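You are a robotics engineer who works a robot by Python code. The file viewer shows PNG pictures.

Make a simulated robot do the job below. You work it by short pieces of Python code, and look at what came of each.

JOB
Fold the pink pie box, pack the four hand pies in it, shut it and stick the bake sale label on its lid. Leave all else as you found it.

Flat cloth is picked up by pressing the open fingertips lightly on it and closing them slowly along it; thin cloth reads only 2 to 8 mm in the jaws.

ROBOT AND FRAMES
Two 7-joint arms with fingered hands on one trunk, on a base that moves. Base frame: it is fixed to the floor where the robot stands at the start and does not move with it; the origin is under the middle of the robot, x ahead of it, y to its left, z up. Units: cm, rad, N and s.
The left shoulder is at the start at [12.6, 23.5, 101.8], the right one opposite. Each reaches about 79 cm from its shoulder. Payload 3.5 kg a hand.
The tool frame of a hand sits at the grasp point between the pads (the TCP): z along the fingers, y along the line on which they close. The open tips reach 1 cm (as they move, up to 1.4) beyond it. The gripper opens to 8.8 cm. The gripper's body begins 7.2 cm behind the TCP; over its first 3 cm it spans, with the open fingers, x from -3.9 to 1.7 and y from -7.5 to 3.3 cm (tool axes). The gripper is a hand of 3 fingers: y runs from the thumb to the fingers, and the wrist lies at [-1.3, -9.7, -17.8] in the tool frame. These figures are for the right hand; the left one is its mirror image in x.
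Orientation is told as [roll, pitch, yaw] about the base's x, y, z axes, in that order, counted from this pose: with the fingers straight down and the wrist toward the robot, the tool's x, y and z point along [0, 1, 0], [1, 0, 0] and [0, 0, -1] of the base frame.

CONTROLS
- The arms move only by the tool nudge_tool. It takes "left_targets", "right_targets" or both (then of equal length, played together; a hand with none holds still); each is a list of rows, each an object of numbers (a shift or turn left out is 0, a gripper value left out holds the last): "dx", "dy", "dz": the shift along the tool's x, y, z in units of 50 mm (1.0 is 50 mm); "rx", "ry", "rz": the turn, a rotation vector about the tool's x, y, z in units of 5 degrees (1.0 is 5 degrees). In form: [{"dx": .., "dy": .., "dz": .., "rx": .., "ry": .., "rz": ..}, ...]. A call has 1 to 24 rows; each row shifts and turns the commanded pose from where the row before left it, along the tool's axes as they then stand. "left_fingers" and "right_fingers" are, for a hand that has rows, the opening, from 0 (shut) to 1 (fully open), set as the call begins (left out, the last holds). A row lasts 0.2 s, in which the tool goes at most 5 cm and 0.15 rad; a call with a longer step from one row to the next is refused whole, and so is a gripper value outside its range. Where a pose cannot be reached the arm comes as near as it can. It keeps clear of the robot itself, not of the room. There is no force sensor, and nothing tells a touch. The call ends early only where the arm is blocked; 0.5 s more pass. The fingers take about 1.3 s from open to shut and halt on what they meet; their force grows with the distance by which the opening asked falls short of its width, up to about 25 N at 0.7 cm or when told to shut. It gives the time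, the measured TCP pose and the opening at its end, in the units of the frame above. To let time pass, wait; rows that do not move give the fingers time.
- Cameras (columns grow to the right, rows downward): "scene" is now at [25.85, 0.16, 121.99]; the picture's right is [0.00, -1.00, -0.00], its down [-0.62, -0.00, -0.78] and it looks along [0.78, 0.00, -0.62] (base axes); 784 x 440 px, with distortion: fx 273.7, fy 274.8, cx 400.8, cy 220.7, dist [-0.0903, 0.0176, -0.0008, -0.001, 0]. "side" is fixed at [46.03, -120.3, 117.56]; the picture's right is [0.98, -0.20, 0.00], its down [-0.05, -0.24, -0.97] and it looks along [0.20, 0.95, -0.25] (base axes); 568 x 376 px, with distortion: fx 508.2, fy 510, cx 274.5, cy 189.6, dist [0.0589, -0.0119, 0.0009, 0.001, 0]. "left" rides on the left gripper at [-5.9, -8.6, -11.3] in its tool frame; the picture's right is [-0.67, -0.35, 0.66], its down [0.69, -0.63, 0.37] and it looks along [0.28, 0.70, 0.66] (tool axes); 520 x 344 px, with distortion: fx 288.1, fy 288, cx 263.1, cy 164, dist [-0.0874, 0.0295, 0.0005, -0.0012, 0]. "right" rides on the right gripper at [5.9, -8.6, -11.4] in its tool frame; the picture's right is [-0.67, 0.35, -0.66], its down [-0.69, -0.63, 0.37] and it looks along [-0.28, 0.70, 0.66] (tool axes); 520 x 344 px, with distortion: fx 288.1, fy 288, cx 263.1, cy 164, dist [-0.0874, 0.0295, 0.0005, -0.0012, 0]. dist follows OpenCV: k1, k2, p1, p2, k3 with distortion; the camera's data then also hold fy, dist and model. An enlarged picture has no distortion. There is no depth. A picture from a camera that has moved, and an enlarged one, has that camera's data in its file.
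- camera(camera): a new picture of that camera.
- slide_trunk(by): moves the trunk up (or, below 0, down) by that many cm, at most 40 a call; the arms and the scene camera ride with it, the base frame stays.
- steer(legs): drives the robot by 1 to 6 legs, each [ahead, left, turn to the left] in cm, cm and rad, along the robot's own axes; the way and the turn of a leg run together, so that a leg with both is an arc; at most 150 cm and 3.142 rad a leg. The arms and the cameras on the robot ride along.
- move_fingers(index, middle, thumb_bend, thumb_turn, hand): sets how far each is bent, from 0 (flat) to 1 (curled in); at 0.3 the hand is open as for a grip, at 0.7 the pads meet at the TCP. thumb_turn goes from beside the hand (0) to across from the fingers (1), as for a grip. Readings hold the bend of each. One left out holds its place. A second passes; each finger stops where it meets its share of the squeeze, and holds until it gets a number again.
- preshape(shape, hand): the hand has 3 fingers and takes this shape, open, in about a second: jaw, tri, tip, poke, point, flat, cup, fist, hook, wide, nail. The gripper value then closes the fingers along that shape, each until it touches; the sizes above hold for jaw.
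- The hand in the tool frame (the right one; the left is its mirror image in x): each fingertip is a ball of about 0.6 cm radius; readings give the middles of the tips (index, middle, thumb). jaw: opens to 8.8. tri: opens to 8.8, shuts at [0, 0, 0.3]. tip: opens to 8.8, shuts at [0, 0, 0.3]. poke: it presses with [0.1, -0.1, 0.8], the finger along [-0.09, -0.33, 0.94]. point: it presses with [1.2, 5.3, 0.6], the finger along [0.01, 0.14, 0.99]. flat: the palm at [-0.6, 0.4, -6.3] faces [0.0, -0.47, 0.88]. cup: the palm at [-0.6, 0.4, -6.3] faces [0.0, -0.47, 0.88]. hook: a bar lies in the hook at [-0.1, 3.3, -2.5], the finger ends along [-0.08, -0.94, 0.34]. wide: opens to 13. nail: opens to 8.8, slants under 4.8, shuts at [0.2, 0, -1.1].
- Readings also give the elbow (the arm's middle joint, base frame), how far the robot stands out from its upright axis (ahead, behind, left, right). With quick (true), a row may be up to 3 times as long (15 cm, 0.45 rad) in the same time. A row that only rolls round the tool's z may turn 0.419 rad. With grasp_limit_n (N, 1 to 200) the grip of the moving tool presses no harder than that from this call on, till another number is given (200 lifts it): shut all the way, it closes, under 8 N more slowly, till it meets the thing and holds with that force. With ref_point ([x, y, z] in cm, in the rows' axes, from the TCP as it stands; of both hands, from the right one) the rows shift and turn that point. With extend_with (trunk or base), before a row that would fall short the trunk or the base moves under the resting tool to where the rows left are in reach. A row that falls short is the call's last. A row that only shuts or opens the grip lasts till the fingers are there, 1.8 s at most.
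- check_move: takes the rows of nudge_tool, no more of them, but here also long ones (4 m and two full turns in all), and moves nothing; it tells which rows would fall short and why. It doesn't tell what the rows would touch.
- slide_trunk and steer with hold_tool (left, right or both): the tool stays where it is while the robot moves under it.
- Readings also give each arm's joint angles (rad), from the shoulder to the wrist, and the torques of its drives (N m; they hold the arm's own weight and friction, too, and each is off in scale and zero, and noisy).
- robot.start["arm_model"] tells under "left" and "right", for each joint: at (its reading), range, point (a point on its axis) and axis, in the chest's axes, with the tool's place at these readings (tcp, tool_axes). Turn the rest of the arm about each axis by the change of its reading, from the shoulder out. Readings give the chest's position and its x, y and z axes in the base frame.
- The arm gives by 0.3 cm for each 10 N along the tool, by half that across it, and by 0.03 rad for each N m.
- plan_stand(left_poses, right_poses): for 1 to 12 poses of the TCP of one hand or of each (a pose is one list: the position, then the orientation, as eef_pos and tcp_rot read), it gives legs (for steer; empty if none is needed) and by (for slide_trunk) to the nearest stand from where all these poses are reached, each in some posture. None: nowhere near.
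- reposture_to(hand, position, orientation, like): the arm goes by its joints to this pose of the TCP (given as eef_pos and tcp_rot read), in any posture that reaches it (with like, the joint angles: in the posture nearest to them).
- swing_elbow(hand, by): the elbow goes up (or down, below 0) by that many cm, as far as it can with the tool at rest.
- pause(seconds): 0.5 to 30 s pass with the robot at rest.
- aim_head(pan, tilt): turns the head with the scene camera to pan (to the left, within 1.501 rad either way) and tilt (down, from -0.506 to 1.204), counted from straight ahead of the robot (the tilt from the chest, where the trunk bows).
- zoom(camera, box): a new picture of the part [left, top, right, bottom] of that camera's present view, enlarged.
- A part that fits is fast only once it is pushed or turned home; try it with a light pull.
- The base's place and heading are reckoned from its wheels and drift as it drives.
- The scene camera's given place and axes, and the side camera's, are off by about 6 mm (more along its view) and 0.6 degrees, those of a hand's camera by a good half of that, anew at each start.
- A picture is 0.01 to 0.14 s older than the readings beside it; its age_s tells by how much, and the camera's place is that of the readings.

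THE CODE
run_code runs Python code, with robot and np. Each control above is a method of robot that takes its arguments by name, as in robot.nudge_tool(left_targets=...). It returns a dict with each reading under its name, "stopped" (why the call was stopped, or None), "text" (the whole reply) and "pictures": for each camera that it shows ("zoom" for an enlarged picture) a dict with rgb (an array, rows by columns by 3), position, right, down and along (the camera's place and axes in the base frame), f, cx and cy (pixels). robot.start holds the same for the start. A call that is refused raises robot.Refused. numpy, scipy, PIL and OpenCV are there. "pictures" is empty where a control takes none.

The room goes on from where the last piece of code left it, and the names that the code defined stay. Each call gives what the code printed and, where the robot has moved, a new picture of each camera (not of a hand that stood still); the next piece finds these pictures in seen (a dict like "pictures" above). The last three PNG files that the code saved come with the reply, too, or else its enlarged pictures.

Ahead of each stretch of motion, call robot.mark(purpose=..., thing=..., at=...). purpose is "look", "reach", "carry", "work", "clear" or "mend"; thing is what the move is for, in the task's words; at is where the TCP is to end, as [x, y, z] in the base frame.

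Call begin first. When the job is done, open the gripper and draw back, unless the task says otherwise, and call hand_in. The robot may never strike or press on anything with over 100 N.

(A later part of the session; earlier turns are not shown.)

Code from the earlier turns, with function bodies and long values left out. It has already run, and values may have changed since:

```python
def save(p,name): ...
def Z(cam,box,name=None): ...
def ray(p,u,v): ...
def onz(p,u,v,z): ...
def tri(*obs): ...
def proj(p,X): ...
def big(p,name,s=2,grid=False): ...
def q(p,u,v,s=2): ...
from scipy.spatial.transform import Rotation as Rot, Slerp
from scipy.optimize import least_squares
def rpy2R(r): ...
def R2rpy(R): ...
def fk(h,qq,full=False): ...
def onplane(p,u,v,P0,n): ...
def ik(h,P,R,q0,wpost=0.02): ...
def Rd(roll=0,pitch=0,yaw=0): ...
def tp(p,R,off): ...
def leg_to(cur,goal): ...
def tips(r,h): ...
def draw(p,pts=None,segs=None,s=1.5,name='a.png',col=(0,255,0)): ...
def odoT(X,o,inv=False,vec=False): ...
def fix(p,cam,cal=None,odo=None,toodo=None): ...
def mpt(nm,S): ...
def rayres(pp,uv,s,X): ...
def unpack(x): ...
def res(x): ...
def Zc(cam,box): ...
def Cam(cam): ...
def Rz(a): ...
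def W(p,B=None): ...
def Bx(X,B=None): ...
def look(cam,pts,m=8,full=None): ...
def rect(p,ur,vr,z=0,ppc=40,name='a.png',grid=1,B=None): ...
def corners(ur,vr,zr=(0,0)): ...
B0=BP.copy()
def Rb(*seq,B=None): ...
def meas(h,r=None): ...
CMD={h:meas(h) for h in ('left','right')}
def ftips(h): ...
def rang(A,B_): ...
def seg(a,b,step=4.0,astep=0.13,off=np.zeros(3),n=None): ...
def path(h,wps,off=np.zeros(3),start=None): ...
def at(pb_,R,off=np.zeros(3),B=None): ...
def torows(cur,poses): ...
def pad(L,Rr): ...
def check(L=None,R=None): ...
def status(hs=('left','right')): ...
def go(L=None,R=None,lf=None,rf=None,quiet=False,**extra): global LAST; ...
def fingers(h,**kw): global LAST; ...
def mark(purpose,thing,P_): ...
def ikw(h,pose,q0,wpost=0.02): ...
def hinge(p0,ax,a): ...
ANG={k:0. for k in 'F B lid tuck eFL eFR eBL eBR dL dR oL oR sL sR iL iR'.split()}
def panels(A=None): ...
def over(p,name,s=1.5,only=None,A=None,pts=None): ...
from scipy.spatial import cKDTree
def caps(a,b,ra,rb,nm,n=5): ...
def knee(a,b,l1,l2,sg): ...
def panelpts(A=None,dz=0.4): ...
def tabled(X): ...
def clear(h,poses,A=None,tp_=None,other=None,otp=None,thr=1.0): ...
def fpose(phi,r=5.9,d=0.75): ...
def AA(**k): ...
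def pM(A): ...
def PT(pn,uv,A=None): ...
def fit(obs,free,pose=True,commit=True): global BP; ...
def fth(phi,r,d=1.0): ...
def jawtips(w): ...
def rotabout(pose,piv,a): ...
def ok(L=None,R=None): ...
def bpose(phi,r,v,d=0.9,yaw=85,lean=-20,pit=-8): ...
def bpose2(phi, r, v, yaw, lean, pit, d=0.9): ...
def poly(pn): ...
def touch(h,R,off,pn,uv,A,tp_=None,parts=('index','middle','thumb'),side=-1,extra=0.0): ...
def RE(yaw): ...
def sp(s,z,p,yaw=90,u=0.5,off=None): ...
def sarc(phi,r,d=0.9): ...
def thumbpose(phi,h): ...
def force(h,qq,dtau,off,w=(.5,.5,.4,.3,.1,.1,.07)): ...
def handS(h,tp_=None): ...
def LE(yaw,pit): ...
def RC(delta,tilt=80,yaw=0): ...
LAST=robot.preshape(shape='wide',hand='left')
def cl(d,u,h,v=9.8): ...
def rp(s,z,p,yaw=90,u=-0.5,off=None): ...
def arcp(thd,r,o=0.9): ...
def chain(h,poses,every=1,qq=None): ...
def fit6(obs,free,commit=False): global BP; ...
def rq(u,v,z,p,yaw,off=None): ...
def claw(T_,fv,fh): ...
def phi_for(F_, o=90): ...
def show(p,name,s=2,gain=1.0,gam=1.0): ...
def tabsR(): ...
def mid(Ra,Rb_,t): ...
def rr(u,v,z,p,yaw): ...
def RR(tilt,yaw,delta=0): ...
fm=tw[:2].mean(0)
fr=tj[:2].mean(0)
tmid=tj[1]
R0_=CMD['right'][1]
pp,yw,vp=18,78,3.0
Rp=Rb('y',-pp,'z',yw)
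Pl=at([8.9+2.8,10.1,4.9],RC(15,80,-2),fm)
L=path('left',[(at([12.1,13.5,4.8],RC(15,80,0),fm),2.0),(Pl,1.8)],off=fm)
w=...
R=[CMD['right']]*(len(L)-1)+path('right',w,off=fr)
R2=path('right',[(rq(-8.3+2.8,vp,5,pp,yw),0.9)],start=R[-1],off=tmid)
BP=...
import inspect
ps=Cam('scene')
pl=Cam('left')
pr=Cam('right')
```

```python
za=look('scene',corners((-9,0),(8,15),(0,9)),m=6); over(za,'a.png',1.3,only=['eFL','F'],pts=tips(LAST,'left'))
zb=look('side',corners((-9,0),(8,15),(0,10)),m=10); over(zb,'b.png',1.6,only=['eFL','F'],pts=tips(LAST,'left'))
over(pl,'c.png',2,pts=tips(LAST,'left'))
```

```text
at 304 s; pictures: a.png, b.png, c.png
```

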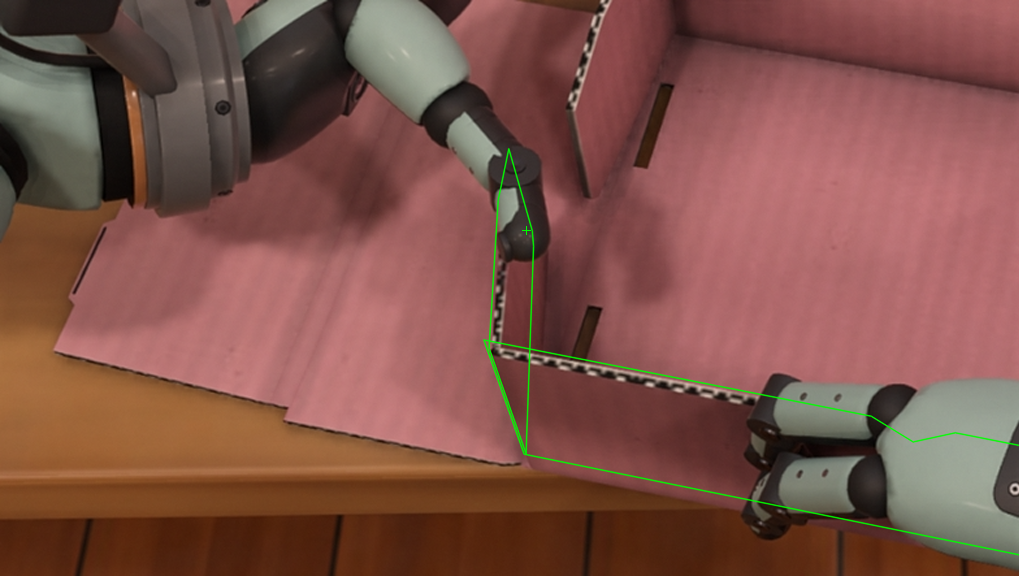

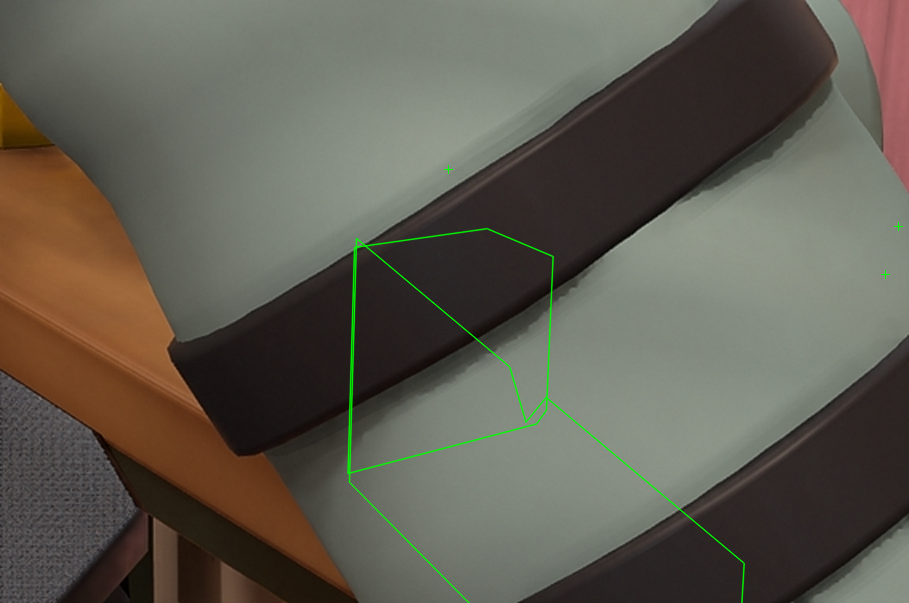

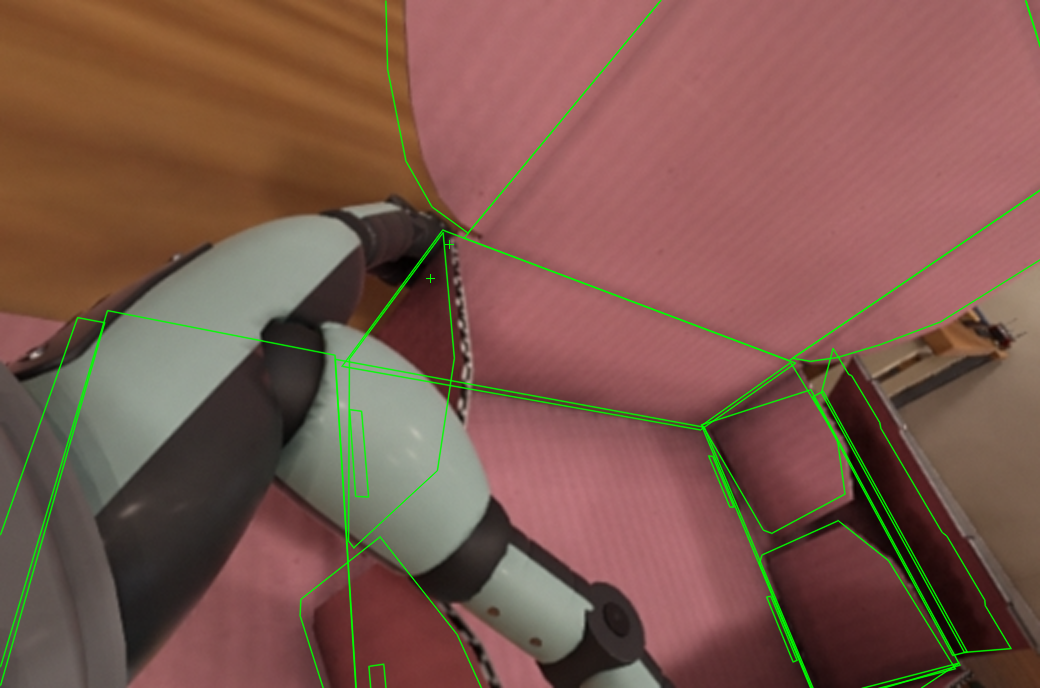

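```python
m_=-0.15
obs=[(za,1.3,[('base',(-7.8,18.95),(286,421)),('base',(-7.08,26.5),(55,350)),('base',(5.62,11.38),(659,85)),('base',(5.62,10.93),(672,87)),('base',(2.47,10.93),(655,168)),('base',(2.47,11.38),(635,167)),('base',(-2.47,11.38),(588,306)),('base',(-2.47,10.93),(602,309)),
 ('F',(-14.75,11.5,m_),(497,352)),('eBL',(14.25,16.2,m_),(571,109)),('eBL',(12.97,18.7,m_),(571,109))][:9]),
 (pl,2,[('B',(14.72,11.5,m_),(457,236)),('B',(14.72,-11.5),(802,364)),('base',(7.47,-11.35),(712,430))])]
fit(obs,['F','B'],commit=False)
fit(obs[:1],['F'],commit=False)
# ear top edge: rays against z=6.85
for px in [(497,345),(503,262)]:
    print(Bx(onz(za,*q(za,*px,1.3)[1:],BP[2]+6.8)) if False else '', end='')
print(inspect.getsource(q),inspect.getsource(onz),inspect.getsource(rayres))
zl=Zc('left',[150,250,300,344]); over(zl,'a.png',1.5,only=['eFL'],pts=tips(LAST,'left'))
zs=look('scene',corners((-9,9),(-21,-9),(0,10)),m=4); over(zs,'b.png',1.6,only=['base','eFR','eBR','oR','iR'])
zs2=look('side',corners((-9,9),(-21,-9),(0,10)),m=4); over(zs2,'c.png',1.8,only=['base','eFR','eBR','oR','iR'])
```

```text
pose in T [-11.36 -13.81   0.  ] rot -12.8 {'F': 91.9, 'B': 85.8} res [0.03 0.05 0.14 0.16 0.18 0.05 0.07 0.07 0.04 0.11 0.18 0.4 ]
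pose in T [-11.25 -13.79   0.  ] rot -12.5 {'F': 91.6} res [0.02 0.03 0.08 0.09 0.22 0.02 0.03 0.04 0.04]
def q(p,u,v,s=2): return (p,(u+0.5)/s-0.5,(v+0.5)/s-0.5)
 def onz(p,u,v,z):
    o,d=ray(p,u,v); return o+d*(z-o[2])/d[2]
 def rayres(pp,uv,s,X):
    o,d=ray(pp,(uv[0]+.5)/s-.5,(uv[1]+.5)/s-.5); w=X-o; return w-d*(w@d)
at 304 s; pictures: a.png, b.png, c.png
```

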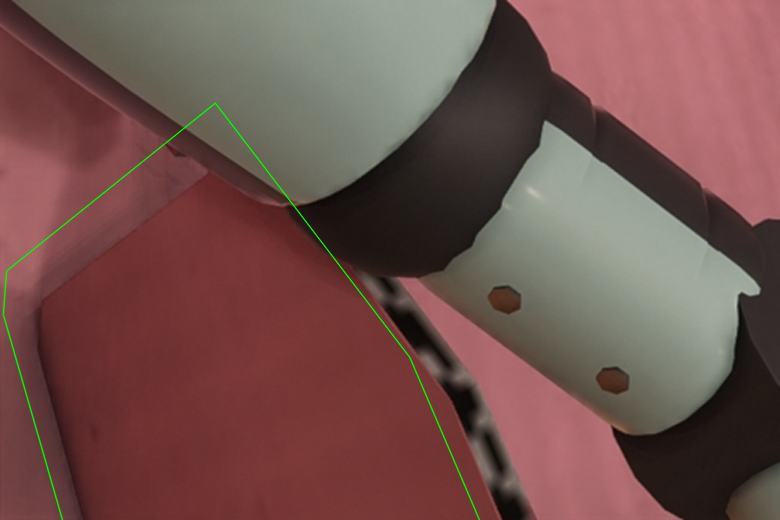

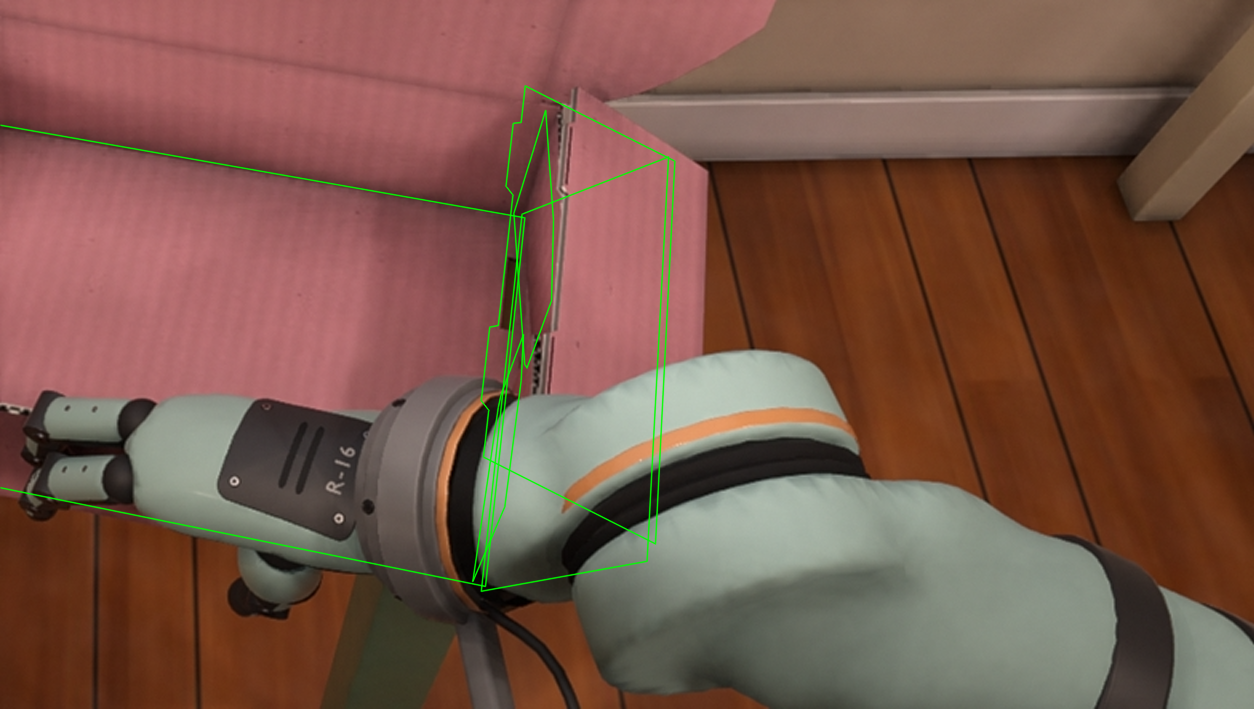

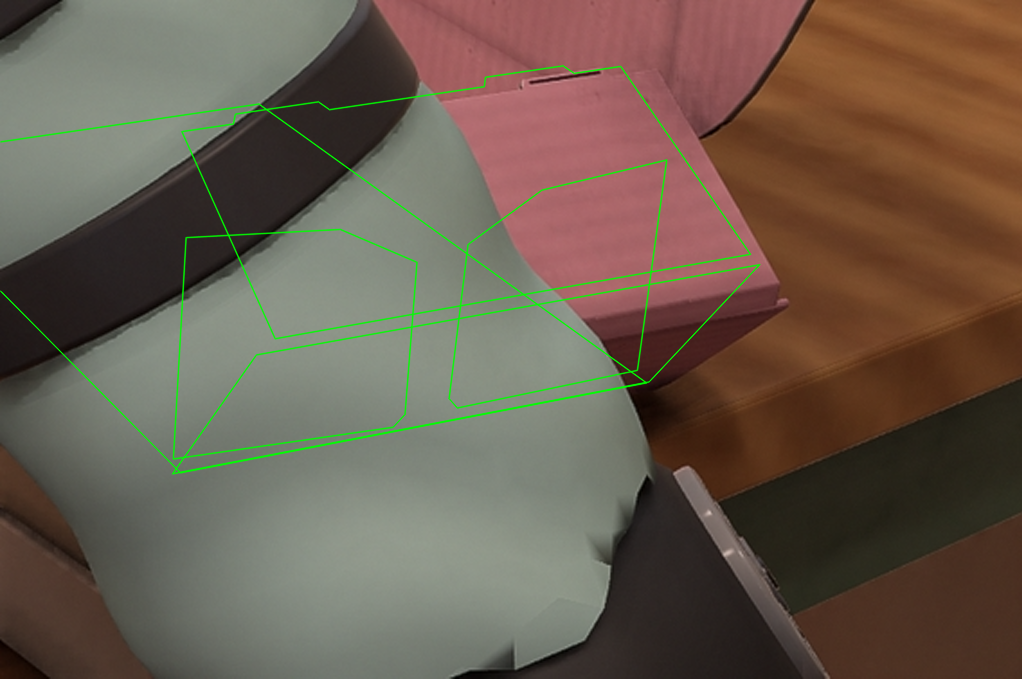

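```python
obs2=obs+[(zl,1.5,[('eFL',(14.25*-1,16.2,m_),(465,392)),('eFL',(-8.3,18.7,-0.3),(44,300)),('eFL',(-7.95,18.35,-0.3),(38,345))]),
 (zs,1.6,[('iR',(7.08,-26.5,-0.3),(578,89)),('iR',(7.35,-19.62,-0.3),(708,172)),('base',(5.62,-10.93),(509,258)),('base',(2.47,-10.93),(500,328))]),
 (zs2,1.8,[('iR',(7.08,-26.5,-0.3),(660,72)),('oR',(7.8,-18.95,-0.15),(788,303))])]
fit(obs2,['F','B','eFL','oR','iR'],commit=True)
status()
for t in (0,1.5,3,4.7): print(PT('eFL',(-14.55+0.3*t/4.7,11.5+t,m_)).round(2))
for px in [(497,345),(503,262)]: print(Bx(onz(*q(za,*px,1.3),BP[2]+6.75)).round(2))
over(zl,'a.png',1.5,only=['eFL']); over(za,'b.png',1.3,only=['eFL','F','eBL'],pts=tips(LAST,'left'))
```

```text
pose in T [-11.3  -13.84   0.  ] rot -12.5 {'F': 91.2, 'B': 86.6, 'eFL': 75.3, 'oR': 45.1, 'iR': 67.7} res [0.07 0.09 0.13 0.15 0.18 0.05 0.1  0.11 0.07 0.09 0.17 0.45 0.08 0.12 0.13 0.05 0.02 0.08 0.09 0.07 0.12]
left tcp [1.97 9.75 6.83] err [-0.19  0.13  0.09] [-0.1 -0.3  0.3] w 12.96 bend [0.12, 0.15, 0.0, 1.0]
   tips [[9.08, 10.74, 5.74], [8.71, 10.7, 4.36], [-4.72, 11.26, 8.91]] tq [10.28, 4.74, 3.81, 1.44, -0.25, 0.33, 0.04] q [1.15, 1.02, -1.75, 1.66, 0.76, 0.53, 1.81] elb [-22.  41.  31.]
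right tcp [-9.76  0.19  4.19] err [0.02 0.03 0.02] [-0.2 -0.2  0.2] w 6.36 bend [0.42, 0.42, 0.41, 0.99]
   tips [[-9.57, 3.91, 4.89], [-8.15, 3.43, 4.92], [-10.47, -3.22, 2.82]] tq [4.21, 1.41, 4.02, 3.73, -0.4, 0.26, 0.08] q [0.4, 0.63, -0.88, 2.22, 0.84, -1.01, 0.32] elb [-18. -42.  13.]
[-7.47 11.5   6.78]
[-6.02 11.88  6.65]
[-4.58 12.26  6.53]
[-2.93 12.7   6.38]
[-7.1  11.65  6.75]
[-4.72 12.26  6.75]
at 304 s; pictures: a.png, b.png
```

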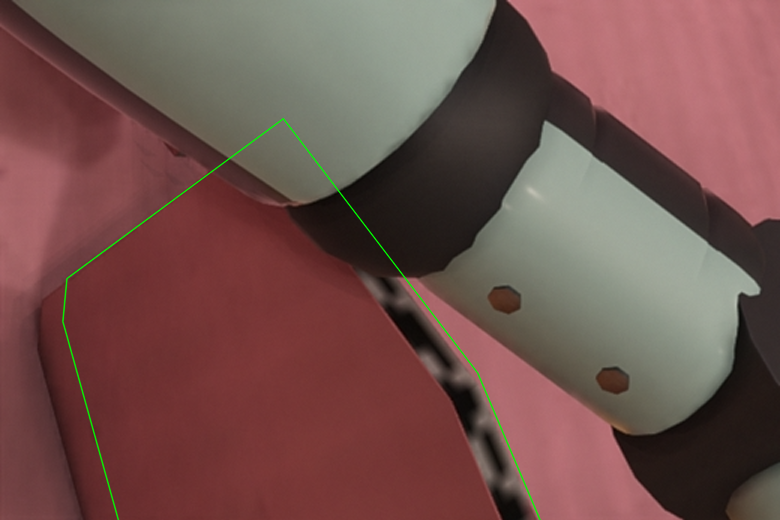

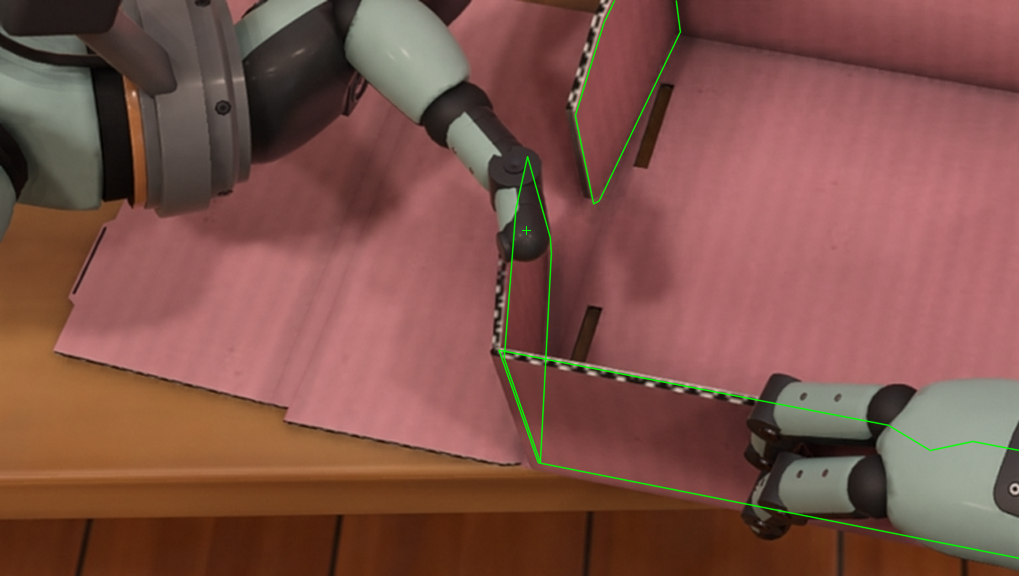

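```python
tw=ftips('left'); print(tw); fm=tw[:2].mean(0); tl=tw[2]
def gaps(h,pose,A,tp_=None):
    S,rad,nm=handS(h,tp_); PP,PN=panelpts(A); tree=cKDTree(W(PP)); X=pose[0]+S@pose[1].T; d,j=tree.query(X); d=d-rad; out={}
    for k in np.argsort(d):
        if d[k]<1.6: out.setdefault(nm[k]+'/'+PN[j[k]],round(float(d[k]),2))
    dt=tabled(X)-rad
    for k in np.argsort(dt):
        if dt[k]<2.5: out.setdefault(nm[k]+'/table',round(float(dt[k]),2))
    return out
def flapclaw(fv,fh,tv,elev,Bang=88.5,thh=0.6):
    # fingers' middle at (.,fv,fh) touching the back wall, thumb at (.,tv,thh); elev = downward slope of the tool's z
    def f(x):
        R=Rot.from_rotvec(x[:3]).as_matrix()@R_init; P_=x[3:]; T_=Bx(P_+tw@R.T); z=Rz(-BP[3])@R[:,2]
        M=pM(AA(B=Bang))['B']; d=(((T_[:2]-M[:3,3])@M[:3,:3])[:,2]).max()
        return [T_[:2,1].mean()-fv,T_[:2,2].mean()-fh,T_[2,1]-tv,T_[2,2]-thh,d+0.9,5*(np.arcsin(-z[2])-np.radians(elev))]
    R_init=RC(-10,60,-10); x=least_squares(f,np.r_[0,0,0,W([2,12,3])]).x
    return x[3:],Rot.from_rotvec(x[:3]).as_matrix()@R_init
A_=AA(B=88.5,F=82,eBL=85)
for fh in (3.0,4.0,5.0):
  for tv in (14.2,):
    for el in (20,30,40,50):
        p_=flapclaw(10.5,fh,tv,el); qq,e1,e2=ikw('left',p_,np.array(LAST['left_joint angles']))
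        print(fh,tv,el,Bx(p_[0]+tw@p_[1].T).round(1).tolist(),qq.round(2),round(e1,2),gaps('left',p_,A_))
```

```text
[[-0.52  7.11 -1.35]
 [ 0.88  7.1  -1.05]
 [-0.07 -7.05 -1.3 ]]
3.0 14.2 20 [[8.5, 10.4, 3.7], [8.8, 10.6, 2.3], [-4.8, 14.2, 0.6]] [ 1.06  0.83 -1.76  1.25  0.35  0.97  1.44] 0.0 {'flange/iL': -0.54, 'thumb/oL': -0.07, 'index/eBL': 0.02, 'wrist/iL': 0.09, 'index/B': 0.1, 'middle/eBL': 0.52, 'middle/B': 0.69, 'palm/iL': 0.76, 'palm/sL': 1.39, 'flange/table': -0.31, 'wrist/table': -0.18, 'thumb/table': 0.2, 'palm/table': 1.05, 'middle/table': 2.03}
3.0 14.2 30 [[8.5, 10.3, 3.7], [8.8, 10.7, 2.3], [-4.8, 14.2, 0.6]] [ 1.09  0.91 -1.74  1.4   0.43  0.7   1.4 ] 0.0 {'index/eBL': -0.11, 'thumb/oL': -0.07, 'index/B': 0.33, 'middle/eBL': 0.55, 'middle/B': 0.74, 'flange/iL': 1.13, 'thumb/table': 0.2, 'flange/table': 1.42, 'middle/table': 2.06}
3.0 14.2 40 [[8.5, 10.2, 3.6], [8.9, 10.8, 2.4], [-4.8, 14.2, 0.6]] [ 1.09  0.97 -1.67  1.55  0.49  0.42  1.37] 0.0 {'index/eBL': -0.33, 'thumb/oL': -0.07, 'index/B': -0.05, 'middle/eBL': 0.54, 'middle/B': 1.11, 'thumb/table': 0.2, 'middle/table': 2.11}
3.0 14.2 50 [[8.5, 10.1, 3.5], [8.9, 10.9, 2.5], [-4.8, 14.2, 0.6]] [ 1.04  1.01 -1.56  1.67  0.46  0.11  1.41] 0.0 {'index/B': -0.41, 'index/eBL': -0.31, 'thumb/oL': -0.08, 'middle/eBL': 0.54, 'middle/B': 0.92, 'thumb/table': 0.2, 'middle/table': 2.18}
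4.0 14.2 20 [[8.5, 10.4, 4.7], [8.9, 10.6, 3.3], [-4.5, 14.2, 0.6]] [ 1.04  0.83 -1.72  1.24  0.34  1.01  1.37] 0.0 {'flange/iL': -0.4, 'thumb/oL': -0.09, 'index/eBL': 0.0, 'index/B': 0.11, 'wrist/iL': 0.12, 'middle/eBL': 0.61, 'middle/B': 0.77, 'palm/iL': 1.02, 'wrist/table': -0.35, 'flange/table': -0.17, 'thumb/table': 0.2, 'palm/table': 1.31}
4.0 14.2 30 [[8.5, 10.3, 4.7], [9.0, 10.7, 3.3], [-4.5, 14.2, 0.6]] [ 1.06  0.91 -1.69  1.4   0.42  0.73  1.33] 0.0 {'index/B': -0.13, 'thumb/oL': -0.09, 'index/eBL': 0.04, 'middle/eBL': 0.61, 'middle/B': 0.82, 'index/dL': 1.26, 'flange/iL': 1.28, 'thumb/table': 0.2, 'flange/table': 1.57, 'wrist/table': 2.36}
4.0 14.2 40 [[8.5, 10.2, 4.6], [9.0, 10.8, 3.4], [-4.5, 14.2, 0.6]] [ 1.03  0.98 -1.6   1.55  0.48  0.43  1.29] 0.0 {'index/eBL': -0.38, 'thumb/oL': -0.09, 'index/B': -0.03, 'middle/eBL': 0.61, 'index/dL': 0.71, 'middle/B': 1.11, 'thumb/table': 0.2}
4.0 14.2 50 [[8.5, 10.1, 4.5], [9.0, 10.9, 3.5], [-4.5, 14.2, 0.6]] [ 0.95  1.01 -1.45  1.69  0.42  0.1   1.36] 0.0 {'index/B': -0.42, 'index/eBL': -0.41, 'thumb/oL': -0.09, 'index/dL': 0.37, 'middle/eBL': 0.57, 'middle/B': 0.9, 'middle/dL': 1.48, 'thumb/table': 0.2}
5.0 14.2 20 [[8.5, 10.5, 5.7], [9.0, 10.5, 4.3], [-4.2, 14.2, 0.6]] [ 1.02  0.83 -1.69  1.22  0.32  1.05  1.3 ] 0.0 {'flange/iL': -0.25, 'thumb/oL': -0.1, 'index/eBL': -0.01, 'index/B': 0.09, 'wrist/iL': 0.16, 'middle/eBL': 0.7, 'middle/B': 0.89, 'index/dL': 0.95, 'palm/iL': 1.3, 'wrist/table': -0.5, 'flange/table': -0.0, 'thumb/table': 0.2, 'palm/table': 1.59}
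5.0 14.2 30 [[8.5, 10.3, 5.6], [9.1, 10.7, 4.4], [-4.1, 14.2, 0.6]] [ 1.03  0.91 -1.65  1.4   0.41  0.75  1.25] 0.0 {'index/B': -0.15, 'thumb/oL': -0.09, 'index/eBL': -0.0, 'index/dL': 0.32, 'middle/eBL': 0.69, 'middle/B': 0.92, 'flange/iL': 1.45, 'thumb/table': 0.2, 'flange/table': 1.74, 'wrist/table': 2.21}
5.0 14.2 40 [[8.5, 10.2, 5.6], [9.1, 10.8, 4.4], [-4.1, 14.2, 0.6]] [ 0.98  0.98 -1.53  1.56  0.47  0.43  1.21] 0.0 {'index/eBL': -0.44, 'thumb/oL': -0.09, 'index/B': -0.03, 'index/dL': 0.02, 'middle/eBL': 0.66, 'middle/B': 1.11, 'middle/dL': 1.43, 'thumb/table': 0.2}
5.0 14.2 50 [[8.5, 10.1, 5.5], [9.1, 10.9, 4.5], [-4.1, 14.2, 0.6]] [ 0.86  1.01 -1.34  1.7   0.37  0.08  1.3 ] 0.0 {'index/B': -0.47, 'thumb/oL': -0.09, 'index/dL': 0.01, 'middle/eBL': 0.62, 'middle/dL': 0.67, 'middle/B': 0.86, 'thumb/table': 0.2}
at 304 s; pictures: none, as the robot has not moved
```

```python
print('now',gaps('left',meas('left'),ANG))
pH=flapclaw(10.75,4.0,14.0,29,Bang=88.0,thh=0.6)
print(Bx(pH[0]+tw@pH[1].T).round(2).tolist(),gaps('left',pH,AA(B=88,F=91)))
p1=flapclaw(10.75,4.9,13.6,16,Bang=86.8,thh=8.0)
p2=flapclaw(10.75,4.4,14.0,24,Bang=87.2,thh=3.5)
p3=flapclaw(10.75,4.1,14.0,29,Bang=88,thh=1.0)
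L=path('left',[(p1,2.0),(p2,2.0),(p3,1.5)],off=tl)
for p_ in L: print(Bx(p_[0]+tw@p_[1].T).round(2).tolist(),gaps('left',p_,AA(B=87)))
ok(L); chain('left',L,2)
S,rad,nm=handS('left'); 
for s_,r_,n_ in zip(S,rad,nm):
    if n_=='index': print(s_.round(2),round(r_,2))
```

```text
now {'middle/eBL': 0.14, 'index/eBL': 0.3, 'middle/B': 0.41, 'index/B': 0.45, 'index/dL': 0.69}
[[8.54, 10.58, 4.66], [8.98, 10.92, 3.34], [-4.6, 14.0, 0.6]] {'thumb/oL': -0.08, 'index/eBL': -0.06, 'index/B': 0.01, 'middle/eBL': 0.63, 'flange/iL': 1.11, 'middle/B': 1.4, 'index/dL': 1.47, 'thumb/table': 0.2, 'flange/table': 1.4, 'wrist/table': 2.1}
[[9.14, 10.63, 5.64], [8.81, 10.7, 4.25], [-4.64, 12.38, 8.42]] {'middle/eBL': 0.36, 'index/eBL': 0.46, 'middle/B': 0.54, 'index/dL': 0.78, 'index/B': 0.81, 'thumb/eFL': 1.21}
[[8.88, 10.67, 5.6], [8.61, 10.83, 4.2], [-4.77, 13.6, 8.0]] {'middle/eBL': 0.26, 'index/eBL': 0.27, 'middle/B': 0.35, 'index/B': 0.48, 'index/dL': 0.71, 'thumb/eFL': 1.41}
[[8.94, 10.68, 5.43], [8.81, 10.88, 4.02], [-4.86, 13.73, 6.5]] {'index/eBL': 0.32, 'middle/eBL': 0.47, 'index/B': 0.49, 'index/dL': 0.81, 'middle/B': 0.88, 'thumb/eFL': 0.94}
[[8.85, 10.67, 5.27], [8.88, 10.9, 3.86], [-4.95, 13.87, 5.0]] {'index/eBL': 0.2, 'index/B': 0.38, 'middle/eBL': 0.52, 'index/dL': 0.93, 'thumb/eFL': 1.09, 'middle/B': 1.46}
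[[8.63, 10.62, 5.1], [8.8, 10.88, 3.7], [-5.04, 14.0, 3.5]] {'index/eBL': -0.03, 'index/B': 0.14, 'middle/eBL': 0.43, 'middle/B': 0.82, 'index/dL': 1.0, 'thumb/eFL': 1.24}
[[8.63, 10.61, 4.94], [8.92, 10.92, 3.57], [-4.86, 14.0, 2.25]] {'index/eBL': -0.05, 'index/B': 0.1, 'middle/eBL': 0.55, 'middle/B': 0.89, 'index/dL': 1.09, 'thumb/eFL': 1.19, 'thumb/table': 1.85, 'flange/table': 2.44}
[[8.54, 10.57, 4.76], [8.95, 10.93, 3.44], [-4.68, 14.0, 1.0]] {'index/eBL': -0.16, 'index/B': -0.05, 'thumb/oL': 0.31, 'middle/eBL': 0.55, 'index/dL': 1.21, 'middle/B': 1.36, 'flange/iL': 1.46, 'thumb/table': 0.6, 'flange/table': 1.75}
check n=7: every row is in reach
0 [ 1.25  0.98 -1.87  1.56  0.61  0.64  1.88] 0.0 0.0
2 [ 1.25  0.95 -1.89  1.48  0.48  0.72  1.79] 0.0 0.0
4 [ 1.14  0.94 -1.78  1.45  0.45  0.73  1.56] 0.0 0.0
6 [ 1.04  0.93 -1.66  1.43  0.44  0.69  1.35] 0.0 0.0
[-1.   2.2 -6.4] 0.7
[-0.94  3.04 -6.08] 0.7
[-0.89  3.88 -5.77] 0.7
[-0.83  4.72 -5.45] 0.7
[-0.78  5.56 -5.14] 0.7
[-0.78  5.56 -5.14] 0.7
[-0.73  5.87 -4.38] 0.67
[-0.68  6.18 -3.62] 0.65
[-0.62  6.49 -2.87] 0.62
[-0.57  6.8  -2.11] 0.6
[-0.52  7.11 -1.35] 0.57
at 304 s; pictures: scene, side
```

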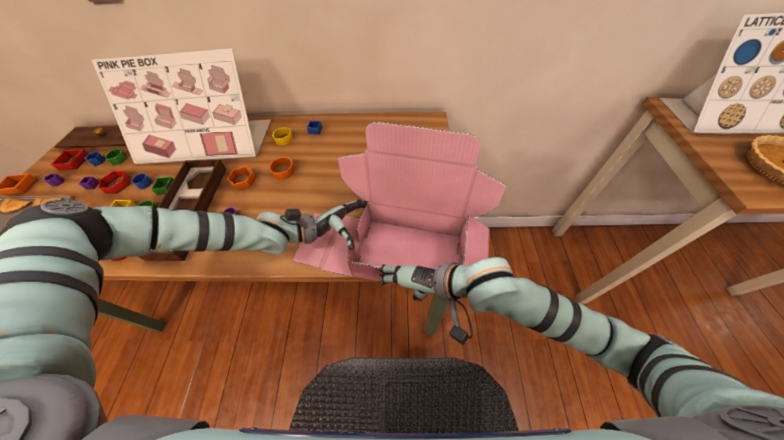

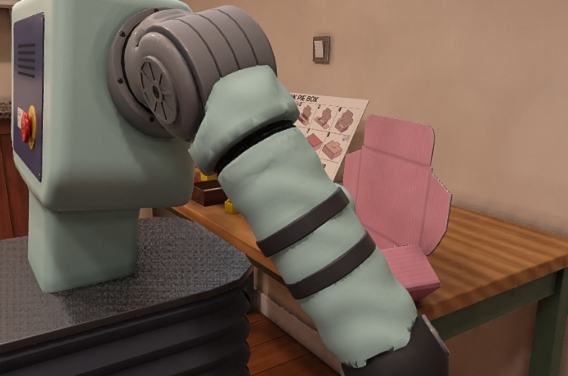

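```python
def shiftB(p_,d): return (p_[0]+Rz(BP[3])@np.array(d,float),p_[1])
def adjB(p_,Bang,g=0.2):
    for it in range(4):
        o=gaps('left',p_,AA(B=Bang)); d=min(v for k,v in o.items() if k.split('/')[1] in('B','eBL')); p_=shiftB(p_,[g-d,0,0])
    return p_
p1=adjB(flapclaw(10.75,4.9,13.6,16,Bang=86.8,thh=8.0),86.6)
p2=adjB(flapclaw(10.75,4.4,14.0,25,Bang=87.2,thh=3.5),86.8)
p3=adjB(flapclaw(10.75,4.1,14.0,31,Bang=88,thh=1.1),87.2)
L=path('left',[(p1,2.0),(p2,2.0),(p3,1.5)],off=tl)
for p_ in L: print(Bx(p_[0]+tw@p_[1].T).round(2).tolist(),gaps('left',p_,AA(B=87)))
mark('work','pie box: hold it down by its left flap',shiftB(p3,[0,0,-1.1])[0])
go(L=L); q0=np.array(LAST['left_joint angles']); t0=np.array(LAST['left_joint torques'])
go(L=seg(CMD['left'],shiftB(p3,[0,0,-1.15]),n=2))
print(force('left',np.array(LAST['left_joint angles']),np.array(LAST['left_joint torques'])-t0,tl))
ps=look('scene',corners((-10,12),(-20,22),(0,8)),m=4); over(ps,'a.png',1.5,pts=tips(LAST,'left'))
```

```text
[[9.13, 10.63, 5.64], [8.8, 10.7, 4.25], [-4.65, 12.38, 8.42]] {'middle/eBL': 0.35, 'index/eBL': 0.45, 'middle/B': 0.53, 'index/dL': 0.77, 'index/B': 0.8, 'thumb/eFL': 1.21}
[[8.86, 10.67, 5.6], [8.59, 10.83, 4.2], [-4.79, 13.6, 8.0]] {'middle/eBL': 0.24, 'index/eBL': 0.25, 'middle/B': 0.34, 'index/B': 0.46, 'index/dL': 0.7, 'thumb/eFL': 1.41}
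[[9.01, 10.69, 5.43], [8.89, 10.89, 4.02], [-4.79, 13.73, 6.5]] {'index/eBL': 0.39, 'middle/eBL': 0.54, 'index/B': 0.67, 'index/dL': 0.83, 'thumb/eFL': 0.93, 'middle/B': 1.49}
[[9.01, 10.66, 5.27], [9.04, 10.91, 3.86], [-4.79, 13.87, 5.0]] {'index/eBL': 0.36, 'middle/eBL': 0.68, 'index/B': 0.69, 'index/dL': 0.89, 'thumb/eFL': 1.05, 'middle/B': 1.56}
[[8.88, 10.61, 5.1], [9.05, 10.89, 3.7], [-4.78, 14.0, 3.5]] {'index/eBL': 0.21, 'index/B': 0.31, 'middle/eBL': 0.67, 'index/dL': 0.96, 'thumb/eFL': 1.17, 'middle/B': 1.51}
[[8.95, 10.6, 4.94], [9.24, 10.94, 3.58], [-4.55, 14.0, 2.3]] {'index/eBL': 0.26, 'index/B': 0.65, 'middle/eBL': 0.85, 'index/dL': 1.0, 'thumb/eFL': 1.11, 'middle/B': 1.59, 'thumb/table': 1.9}
[[8.93, 10.55, 4.76], [9.34, 10.95, 3.44], [-4.31, 14.0, 1.1]] {'index/eBL': 0.18, 'thumb/oL': 0.42, 'index/B': 0.56, 'middle/eBL': 0.92, 'index/dL': 1.05, 'middle/B': 1.57, 'thumb/table': 0.7, 'flange/table': 2.18}
t 306.2
left tcp [ 2.14 11.39  2.09] err [-0.13  0.1   0.09] [0.3 0.1 0.4] w 12.96 bend [0.12, 0.15, 0.0, 1.0]
   tips [[8.82, 10.68, 4.84], [9.3, 11.18, 3.44], [-4.46, 14.06, 1.21]] tq [9.89, 5.92, 3.94, 1.58, -0.12, 0.36, 0.02] q [1.03, 0.96, -1.64, 1.5, 0.46, 0.6, 1.35] elb [-23.  41.  28.]
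right tcp [-9.76  0.22  4.17] err [ 0.03  0.06 -0.  ] [-0.1 -0.1  0.2] w 6.32 bend [0.42, 0.42, 0.41, 0.99]
   tips [[-9.57, 3.94, 4.87], [-8.12, 3.45, 5.02], [-10.46, -3.19, 2.79]] tq [4.29, 1.44, 3.5, 4.02, -0.15, 0.41, 0.03] q [0.4, 0.62, -0.88, 2.22, 0.84, -1.01, 0.32] elb [-18. -42.  13.]
t 307.1
left tcp [ 2.03 11.5   1.07] err [-0.23  0.21  0.22] [0.1 0.6 0.4] w 12.96 bend [0.13, 0.15, 0.0, 1.0]
   tips [[8.58, 10.68, 3.82], [9.21, 11.3, 2.36], [-4.78, 14.05, 0.5]] tq [8.59, 5.1, 1.57, 1.59, -0.67, -0.36, -0.25] q [1.03, 0.94, -1.65, 1.46, 0.45, 0.62, 1.36] elb [-23.  40.  28.]
right tcp [-9.77  0.22  4.16] err [ 0.02  0.05 -0.01] [-0.1 -0.1  0.1] w 6.33 bend [0.42, 0.42, 0.41, 0.99]
   tips [[-9.57, 3.93, 4.86], [-8.12, 3.59, 5.07], [-10.48, -3.2, 2.78]] tq [4.57, 1.55, 3.47, 4.08, -0.12, 0.42, 0.03] q [0.4, 0.62, -0.88, 2.22, 0.84, -1.01, 0.32] elb [-18. -42.  13.]
(array([1.767, 0.756, 5.154]), array([ 0.96, -0.02, -0.42,  0.07, -0.05, -0.05,  0.04]))
at 307 s; pictures: scene, left, side, a.png
```

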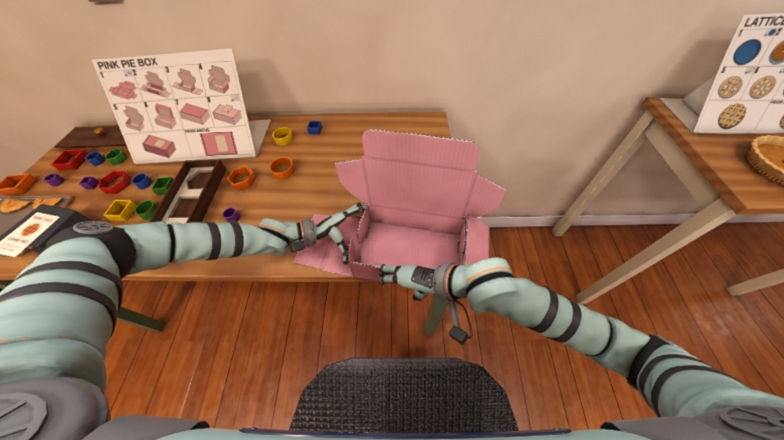

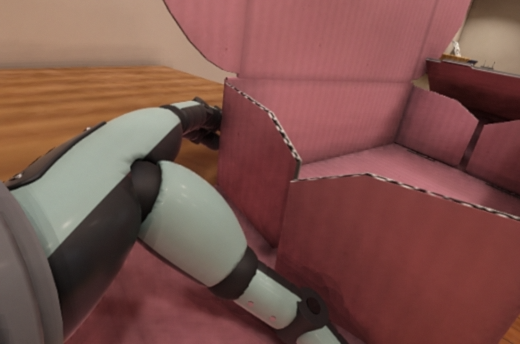

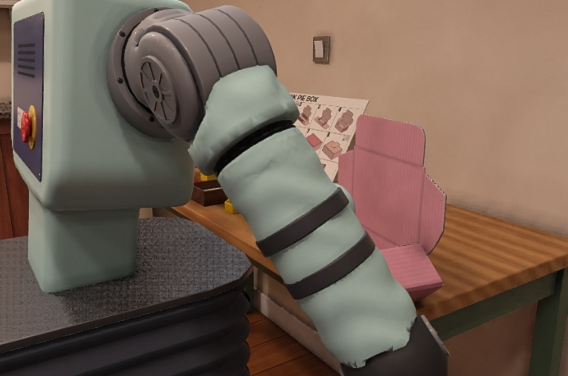

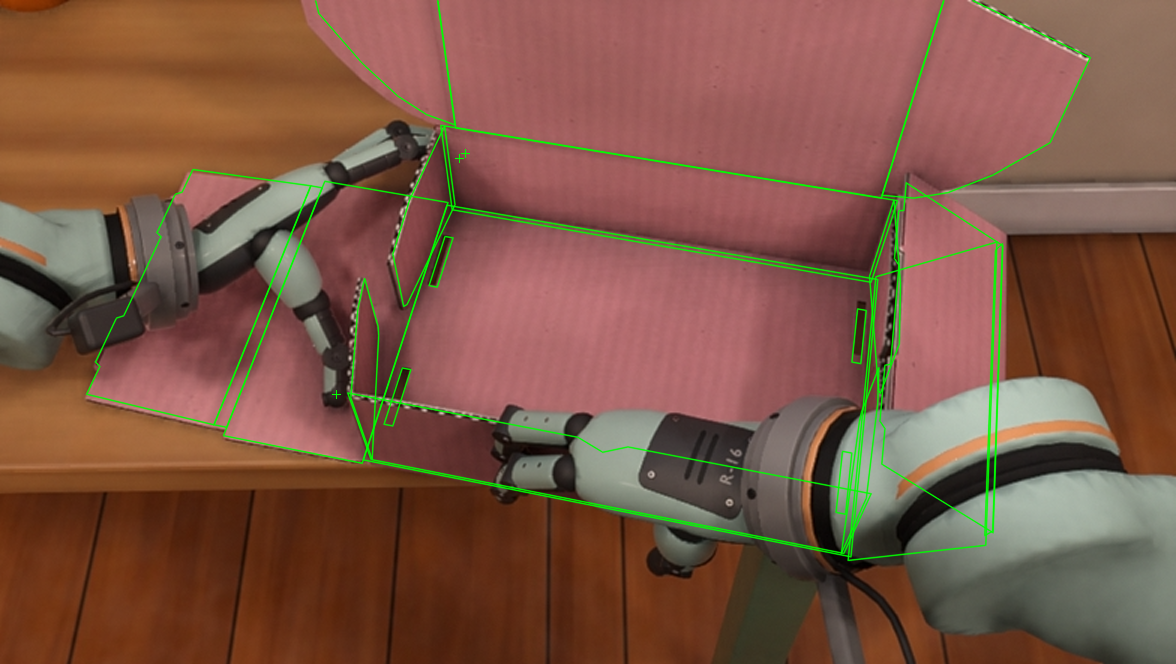

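```python
pl=Cam('left'); over(pl,'a.png',2,pts=tips(LAST,'left'))
zs2=look('side',corners((5,12),(-18,18),(0,30)),m=6); over(zs2,'b.png',2,only=['B','lid','tuck','dL','dR','iR','oR'])
zs=look('scene',corners((0,10),(-20,-5),(0,9)),m=4); over(zs,'c.png',1.4,only=['base','slotR1','B'])
```

```text
at 307 s; pictures: a.png, b.png, c.png
```

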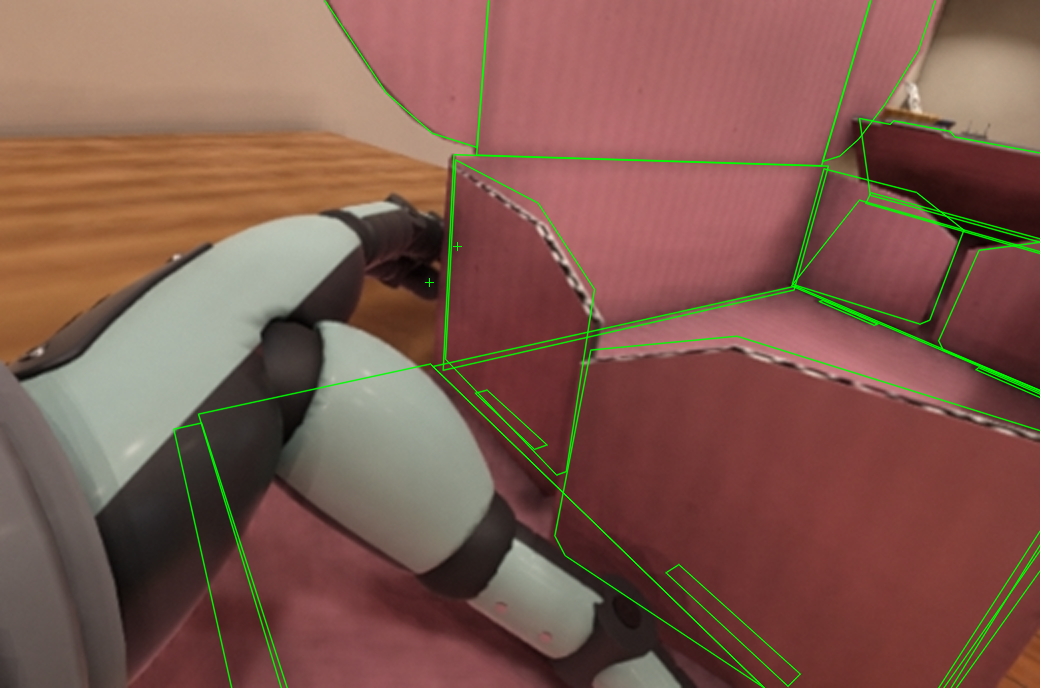

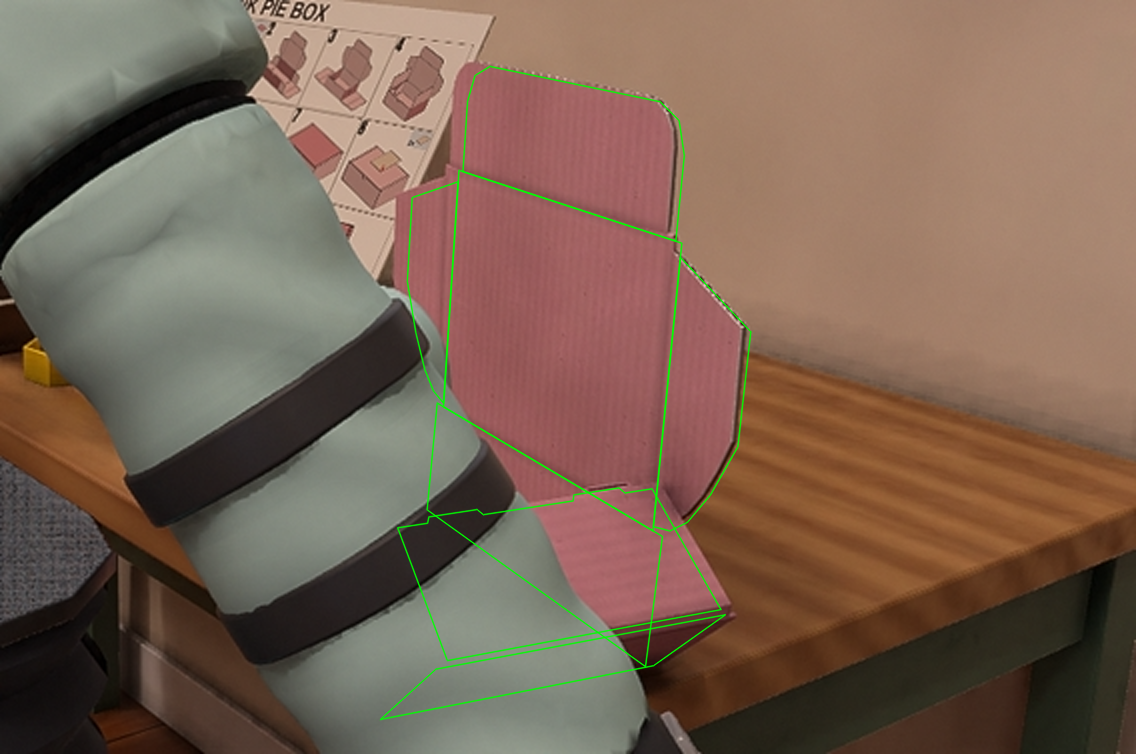

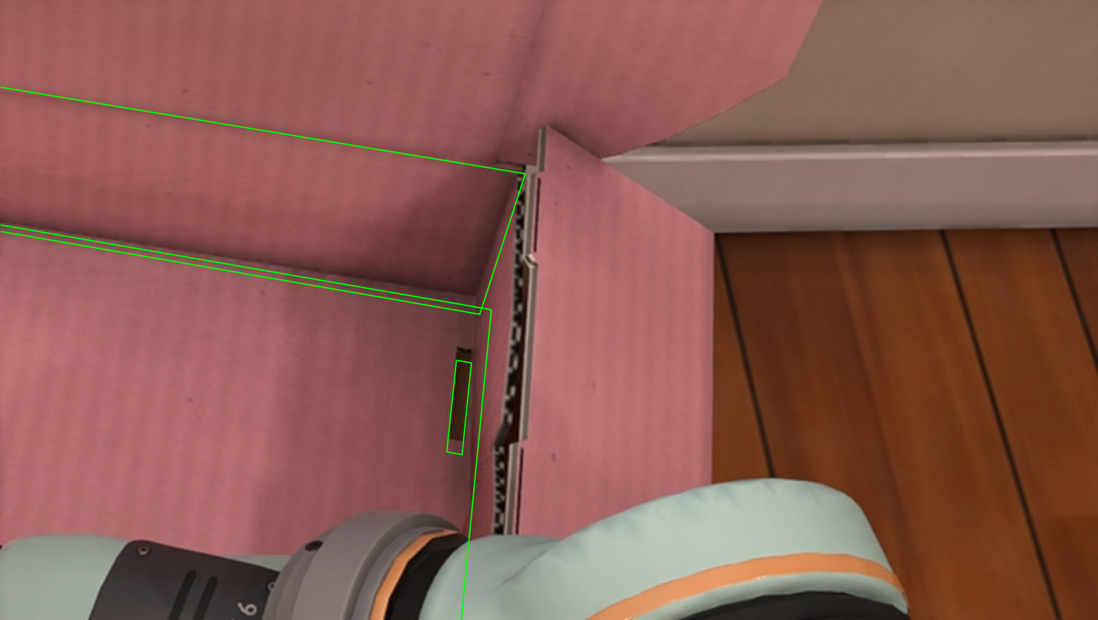

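```python
obs=[(pl,2,[('B',(14.72,11.5,m_),(453,157)),('eBL',(14.25,16.2,m_),(541,228)),('eBL',(12.97,18.7,m_),(600,322)),('eBL',(8.1,18.55,-0.3),(551,492)),('eFL',(-12.97,18.7,-0.2),(583,360)),('eFL',(-14.25,16.2,m_),(738,348))]),
 (zs,1.4,[('base',(5.62,-10.93),(457,347)),('base',(5.62,-11.38),(472,349)),('base',(2.47,-10.93),(449,439)),('B',(14.72,-11.5,m_),(525,165)),('iR',(7.08,-26.5,-0.3),(546,126)),('iR',(7.35,-19.62,-0.3),(714,233))]),
 (ps,1.5,[('base',(-7.8,18.95),(222,438)),('base',(-7.08,26.5),(86,398)),('base',(7.08,26.5),(190,172)),('F',(-14.75,11.5,m_),(349,398))]),
 (zs2,2,[('lid',(29.6,-10.72,m_),(676,243)),('lid',(29.6,10.72,0),(446,165)),('oR',(7.8,-18.95,m_),(735,613))])]
fit(obs,['F','B','eFL','eBL','oR','iR','lid'],commit=True); status()
over(pl,'a.png',2,pts=tips(LAST,'left'))
```

```text
pose in T [-11.07 -13.93   0.  ] rot -11.5 {'F': 90.2, 'B': 90.7, 'eFL': 71.5, 'eBL': 84.6, 'oR': 44.9, 'iR': 68.1, 'lid': -1.1} res [0.09 0.14 0.07 0.03 0.1  0.1  0.06 0.07 0.06 0.18 0.02 0.07 0.17 0.07 0.05 0.02 0.03 0.31 0.1 ]
left tcp [ 2.01 11.49  1.07] err [-0.23  0.21  0.22] [0.2 0.6 0.4] w 12.96 bend [0.13, 0.15, 0.0, 1.0]
   tips [[8.54, 10.56, 3.82], [9.18, 11.16, 2.36], [-4.76, 14.17, 0.5]] tq [8.59, 5.1, 1.57, 1.59, -0.67, -0.36, -0.25] q [1.03, 0.94, -1.65, 1.46, 0.45, 0.62, 1.36] elb [-23.  41.  28.]
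right tcp [-10.     0.43   4.16] err [ 0.02  0.05 -0.01] [-0.1 -0.1  0.1] w 6.33 bend [0.42, 0.42, 0.41, 0.99]
   tips [[-9.73, 4.14, 4.86], [-8.29, 3.78, 5.07], [-10.78, -2.97, 2.78]] tq [4.57, 1.55, 3.47, 4.08, -0.12, 0.42, 0.03] q [0.4, 0.62, -0.88, 2.22, 0.84, -1.01, 0.32] elb [-19. -42.  13.]
at 307 s; pictures: a.png
```

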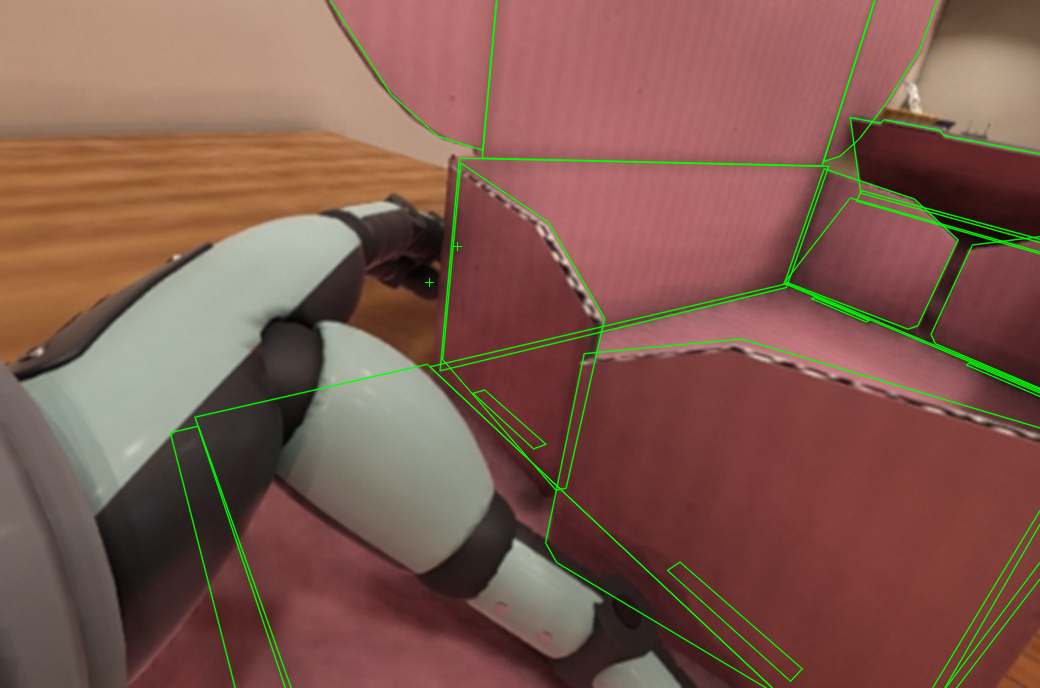

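```python
def lidview():
    global zL
    zL=Zc('side',[350,105,450,165]); return zL
z0=lidview(); show(z0,'a.png',1.2)
mark('work','pie box: ease the back wall',CMD['left'][0])
fingers('left',index=0.095)
status(('left',))
z1=lidview(); show(z1,'b.png',1.2)
pl=Cam('left'); over(pl,'c.png',2,pts=tips(LAST,'left'))
```

```text
left [0.07, 0.15, 0.0, 0.99] [[-0.85, 7.61, -1.56], [1.02, 7.14, -1.09], [-0.53, -7.18, -1.29]] None
left tcp [ 1.97 11.47  1.02] err [-0.26  0.19  0.17] [0.3 0.5 0.7] w 13.27 bend [0.07, 0.15, 0.0, 0.99]
   tips [[9.05, 10.58, 4.21], [9.15, 11.17, 2.31], [-4.86, 14.03, 0.55]] tq [9.29, 4.79, 3.43, 1.76, -0.4, 0.19, -0.22] q [1.02, 0.94, -1.64, 1.46, 0.45, 0.62, 1.35] elb [-23.  41.  27.]
at 308 s; pictures: scene, left, side, a.png, b.png, c.png
```

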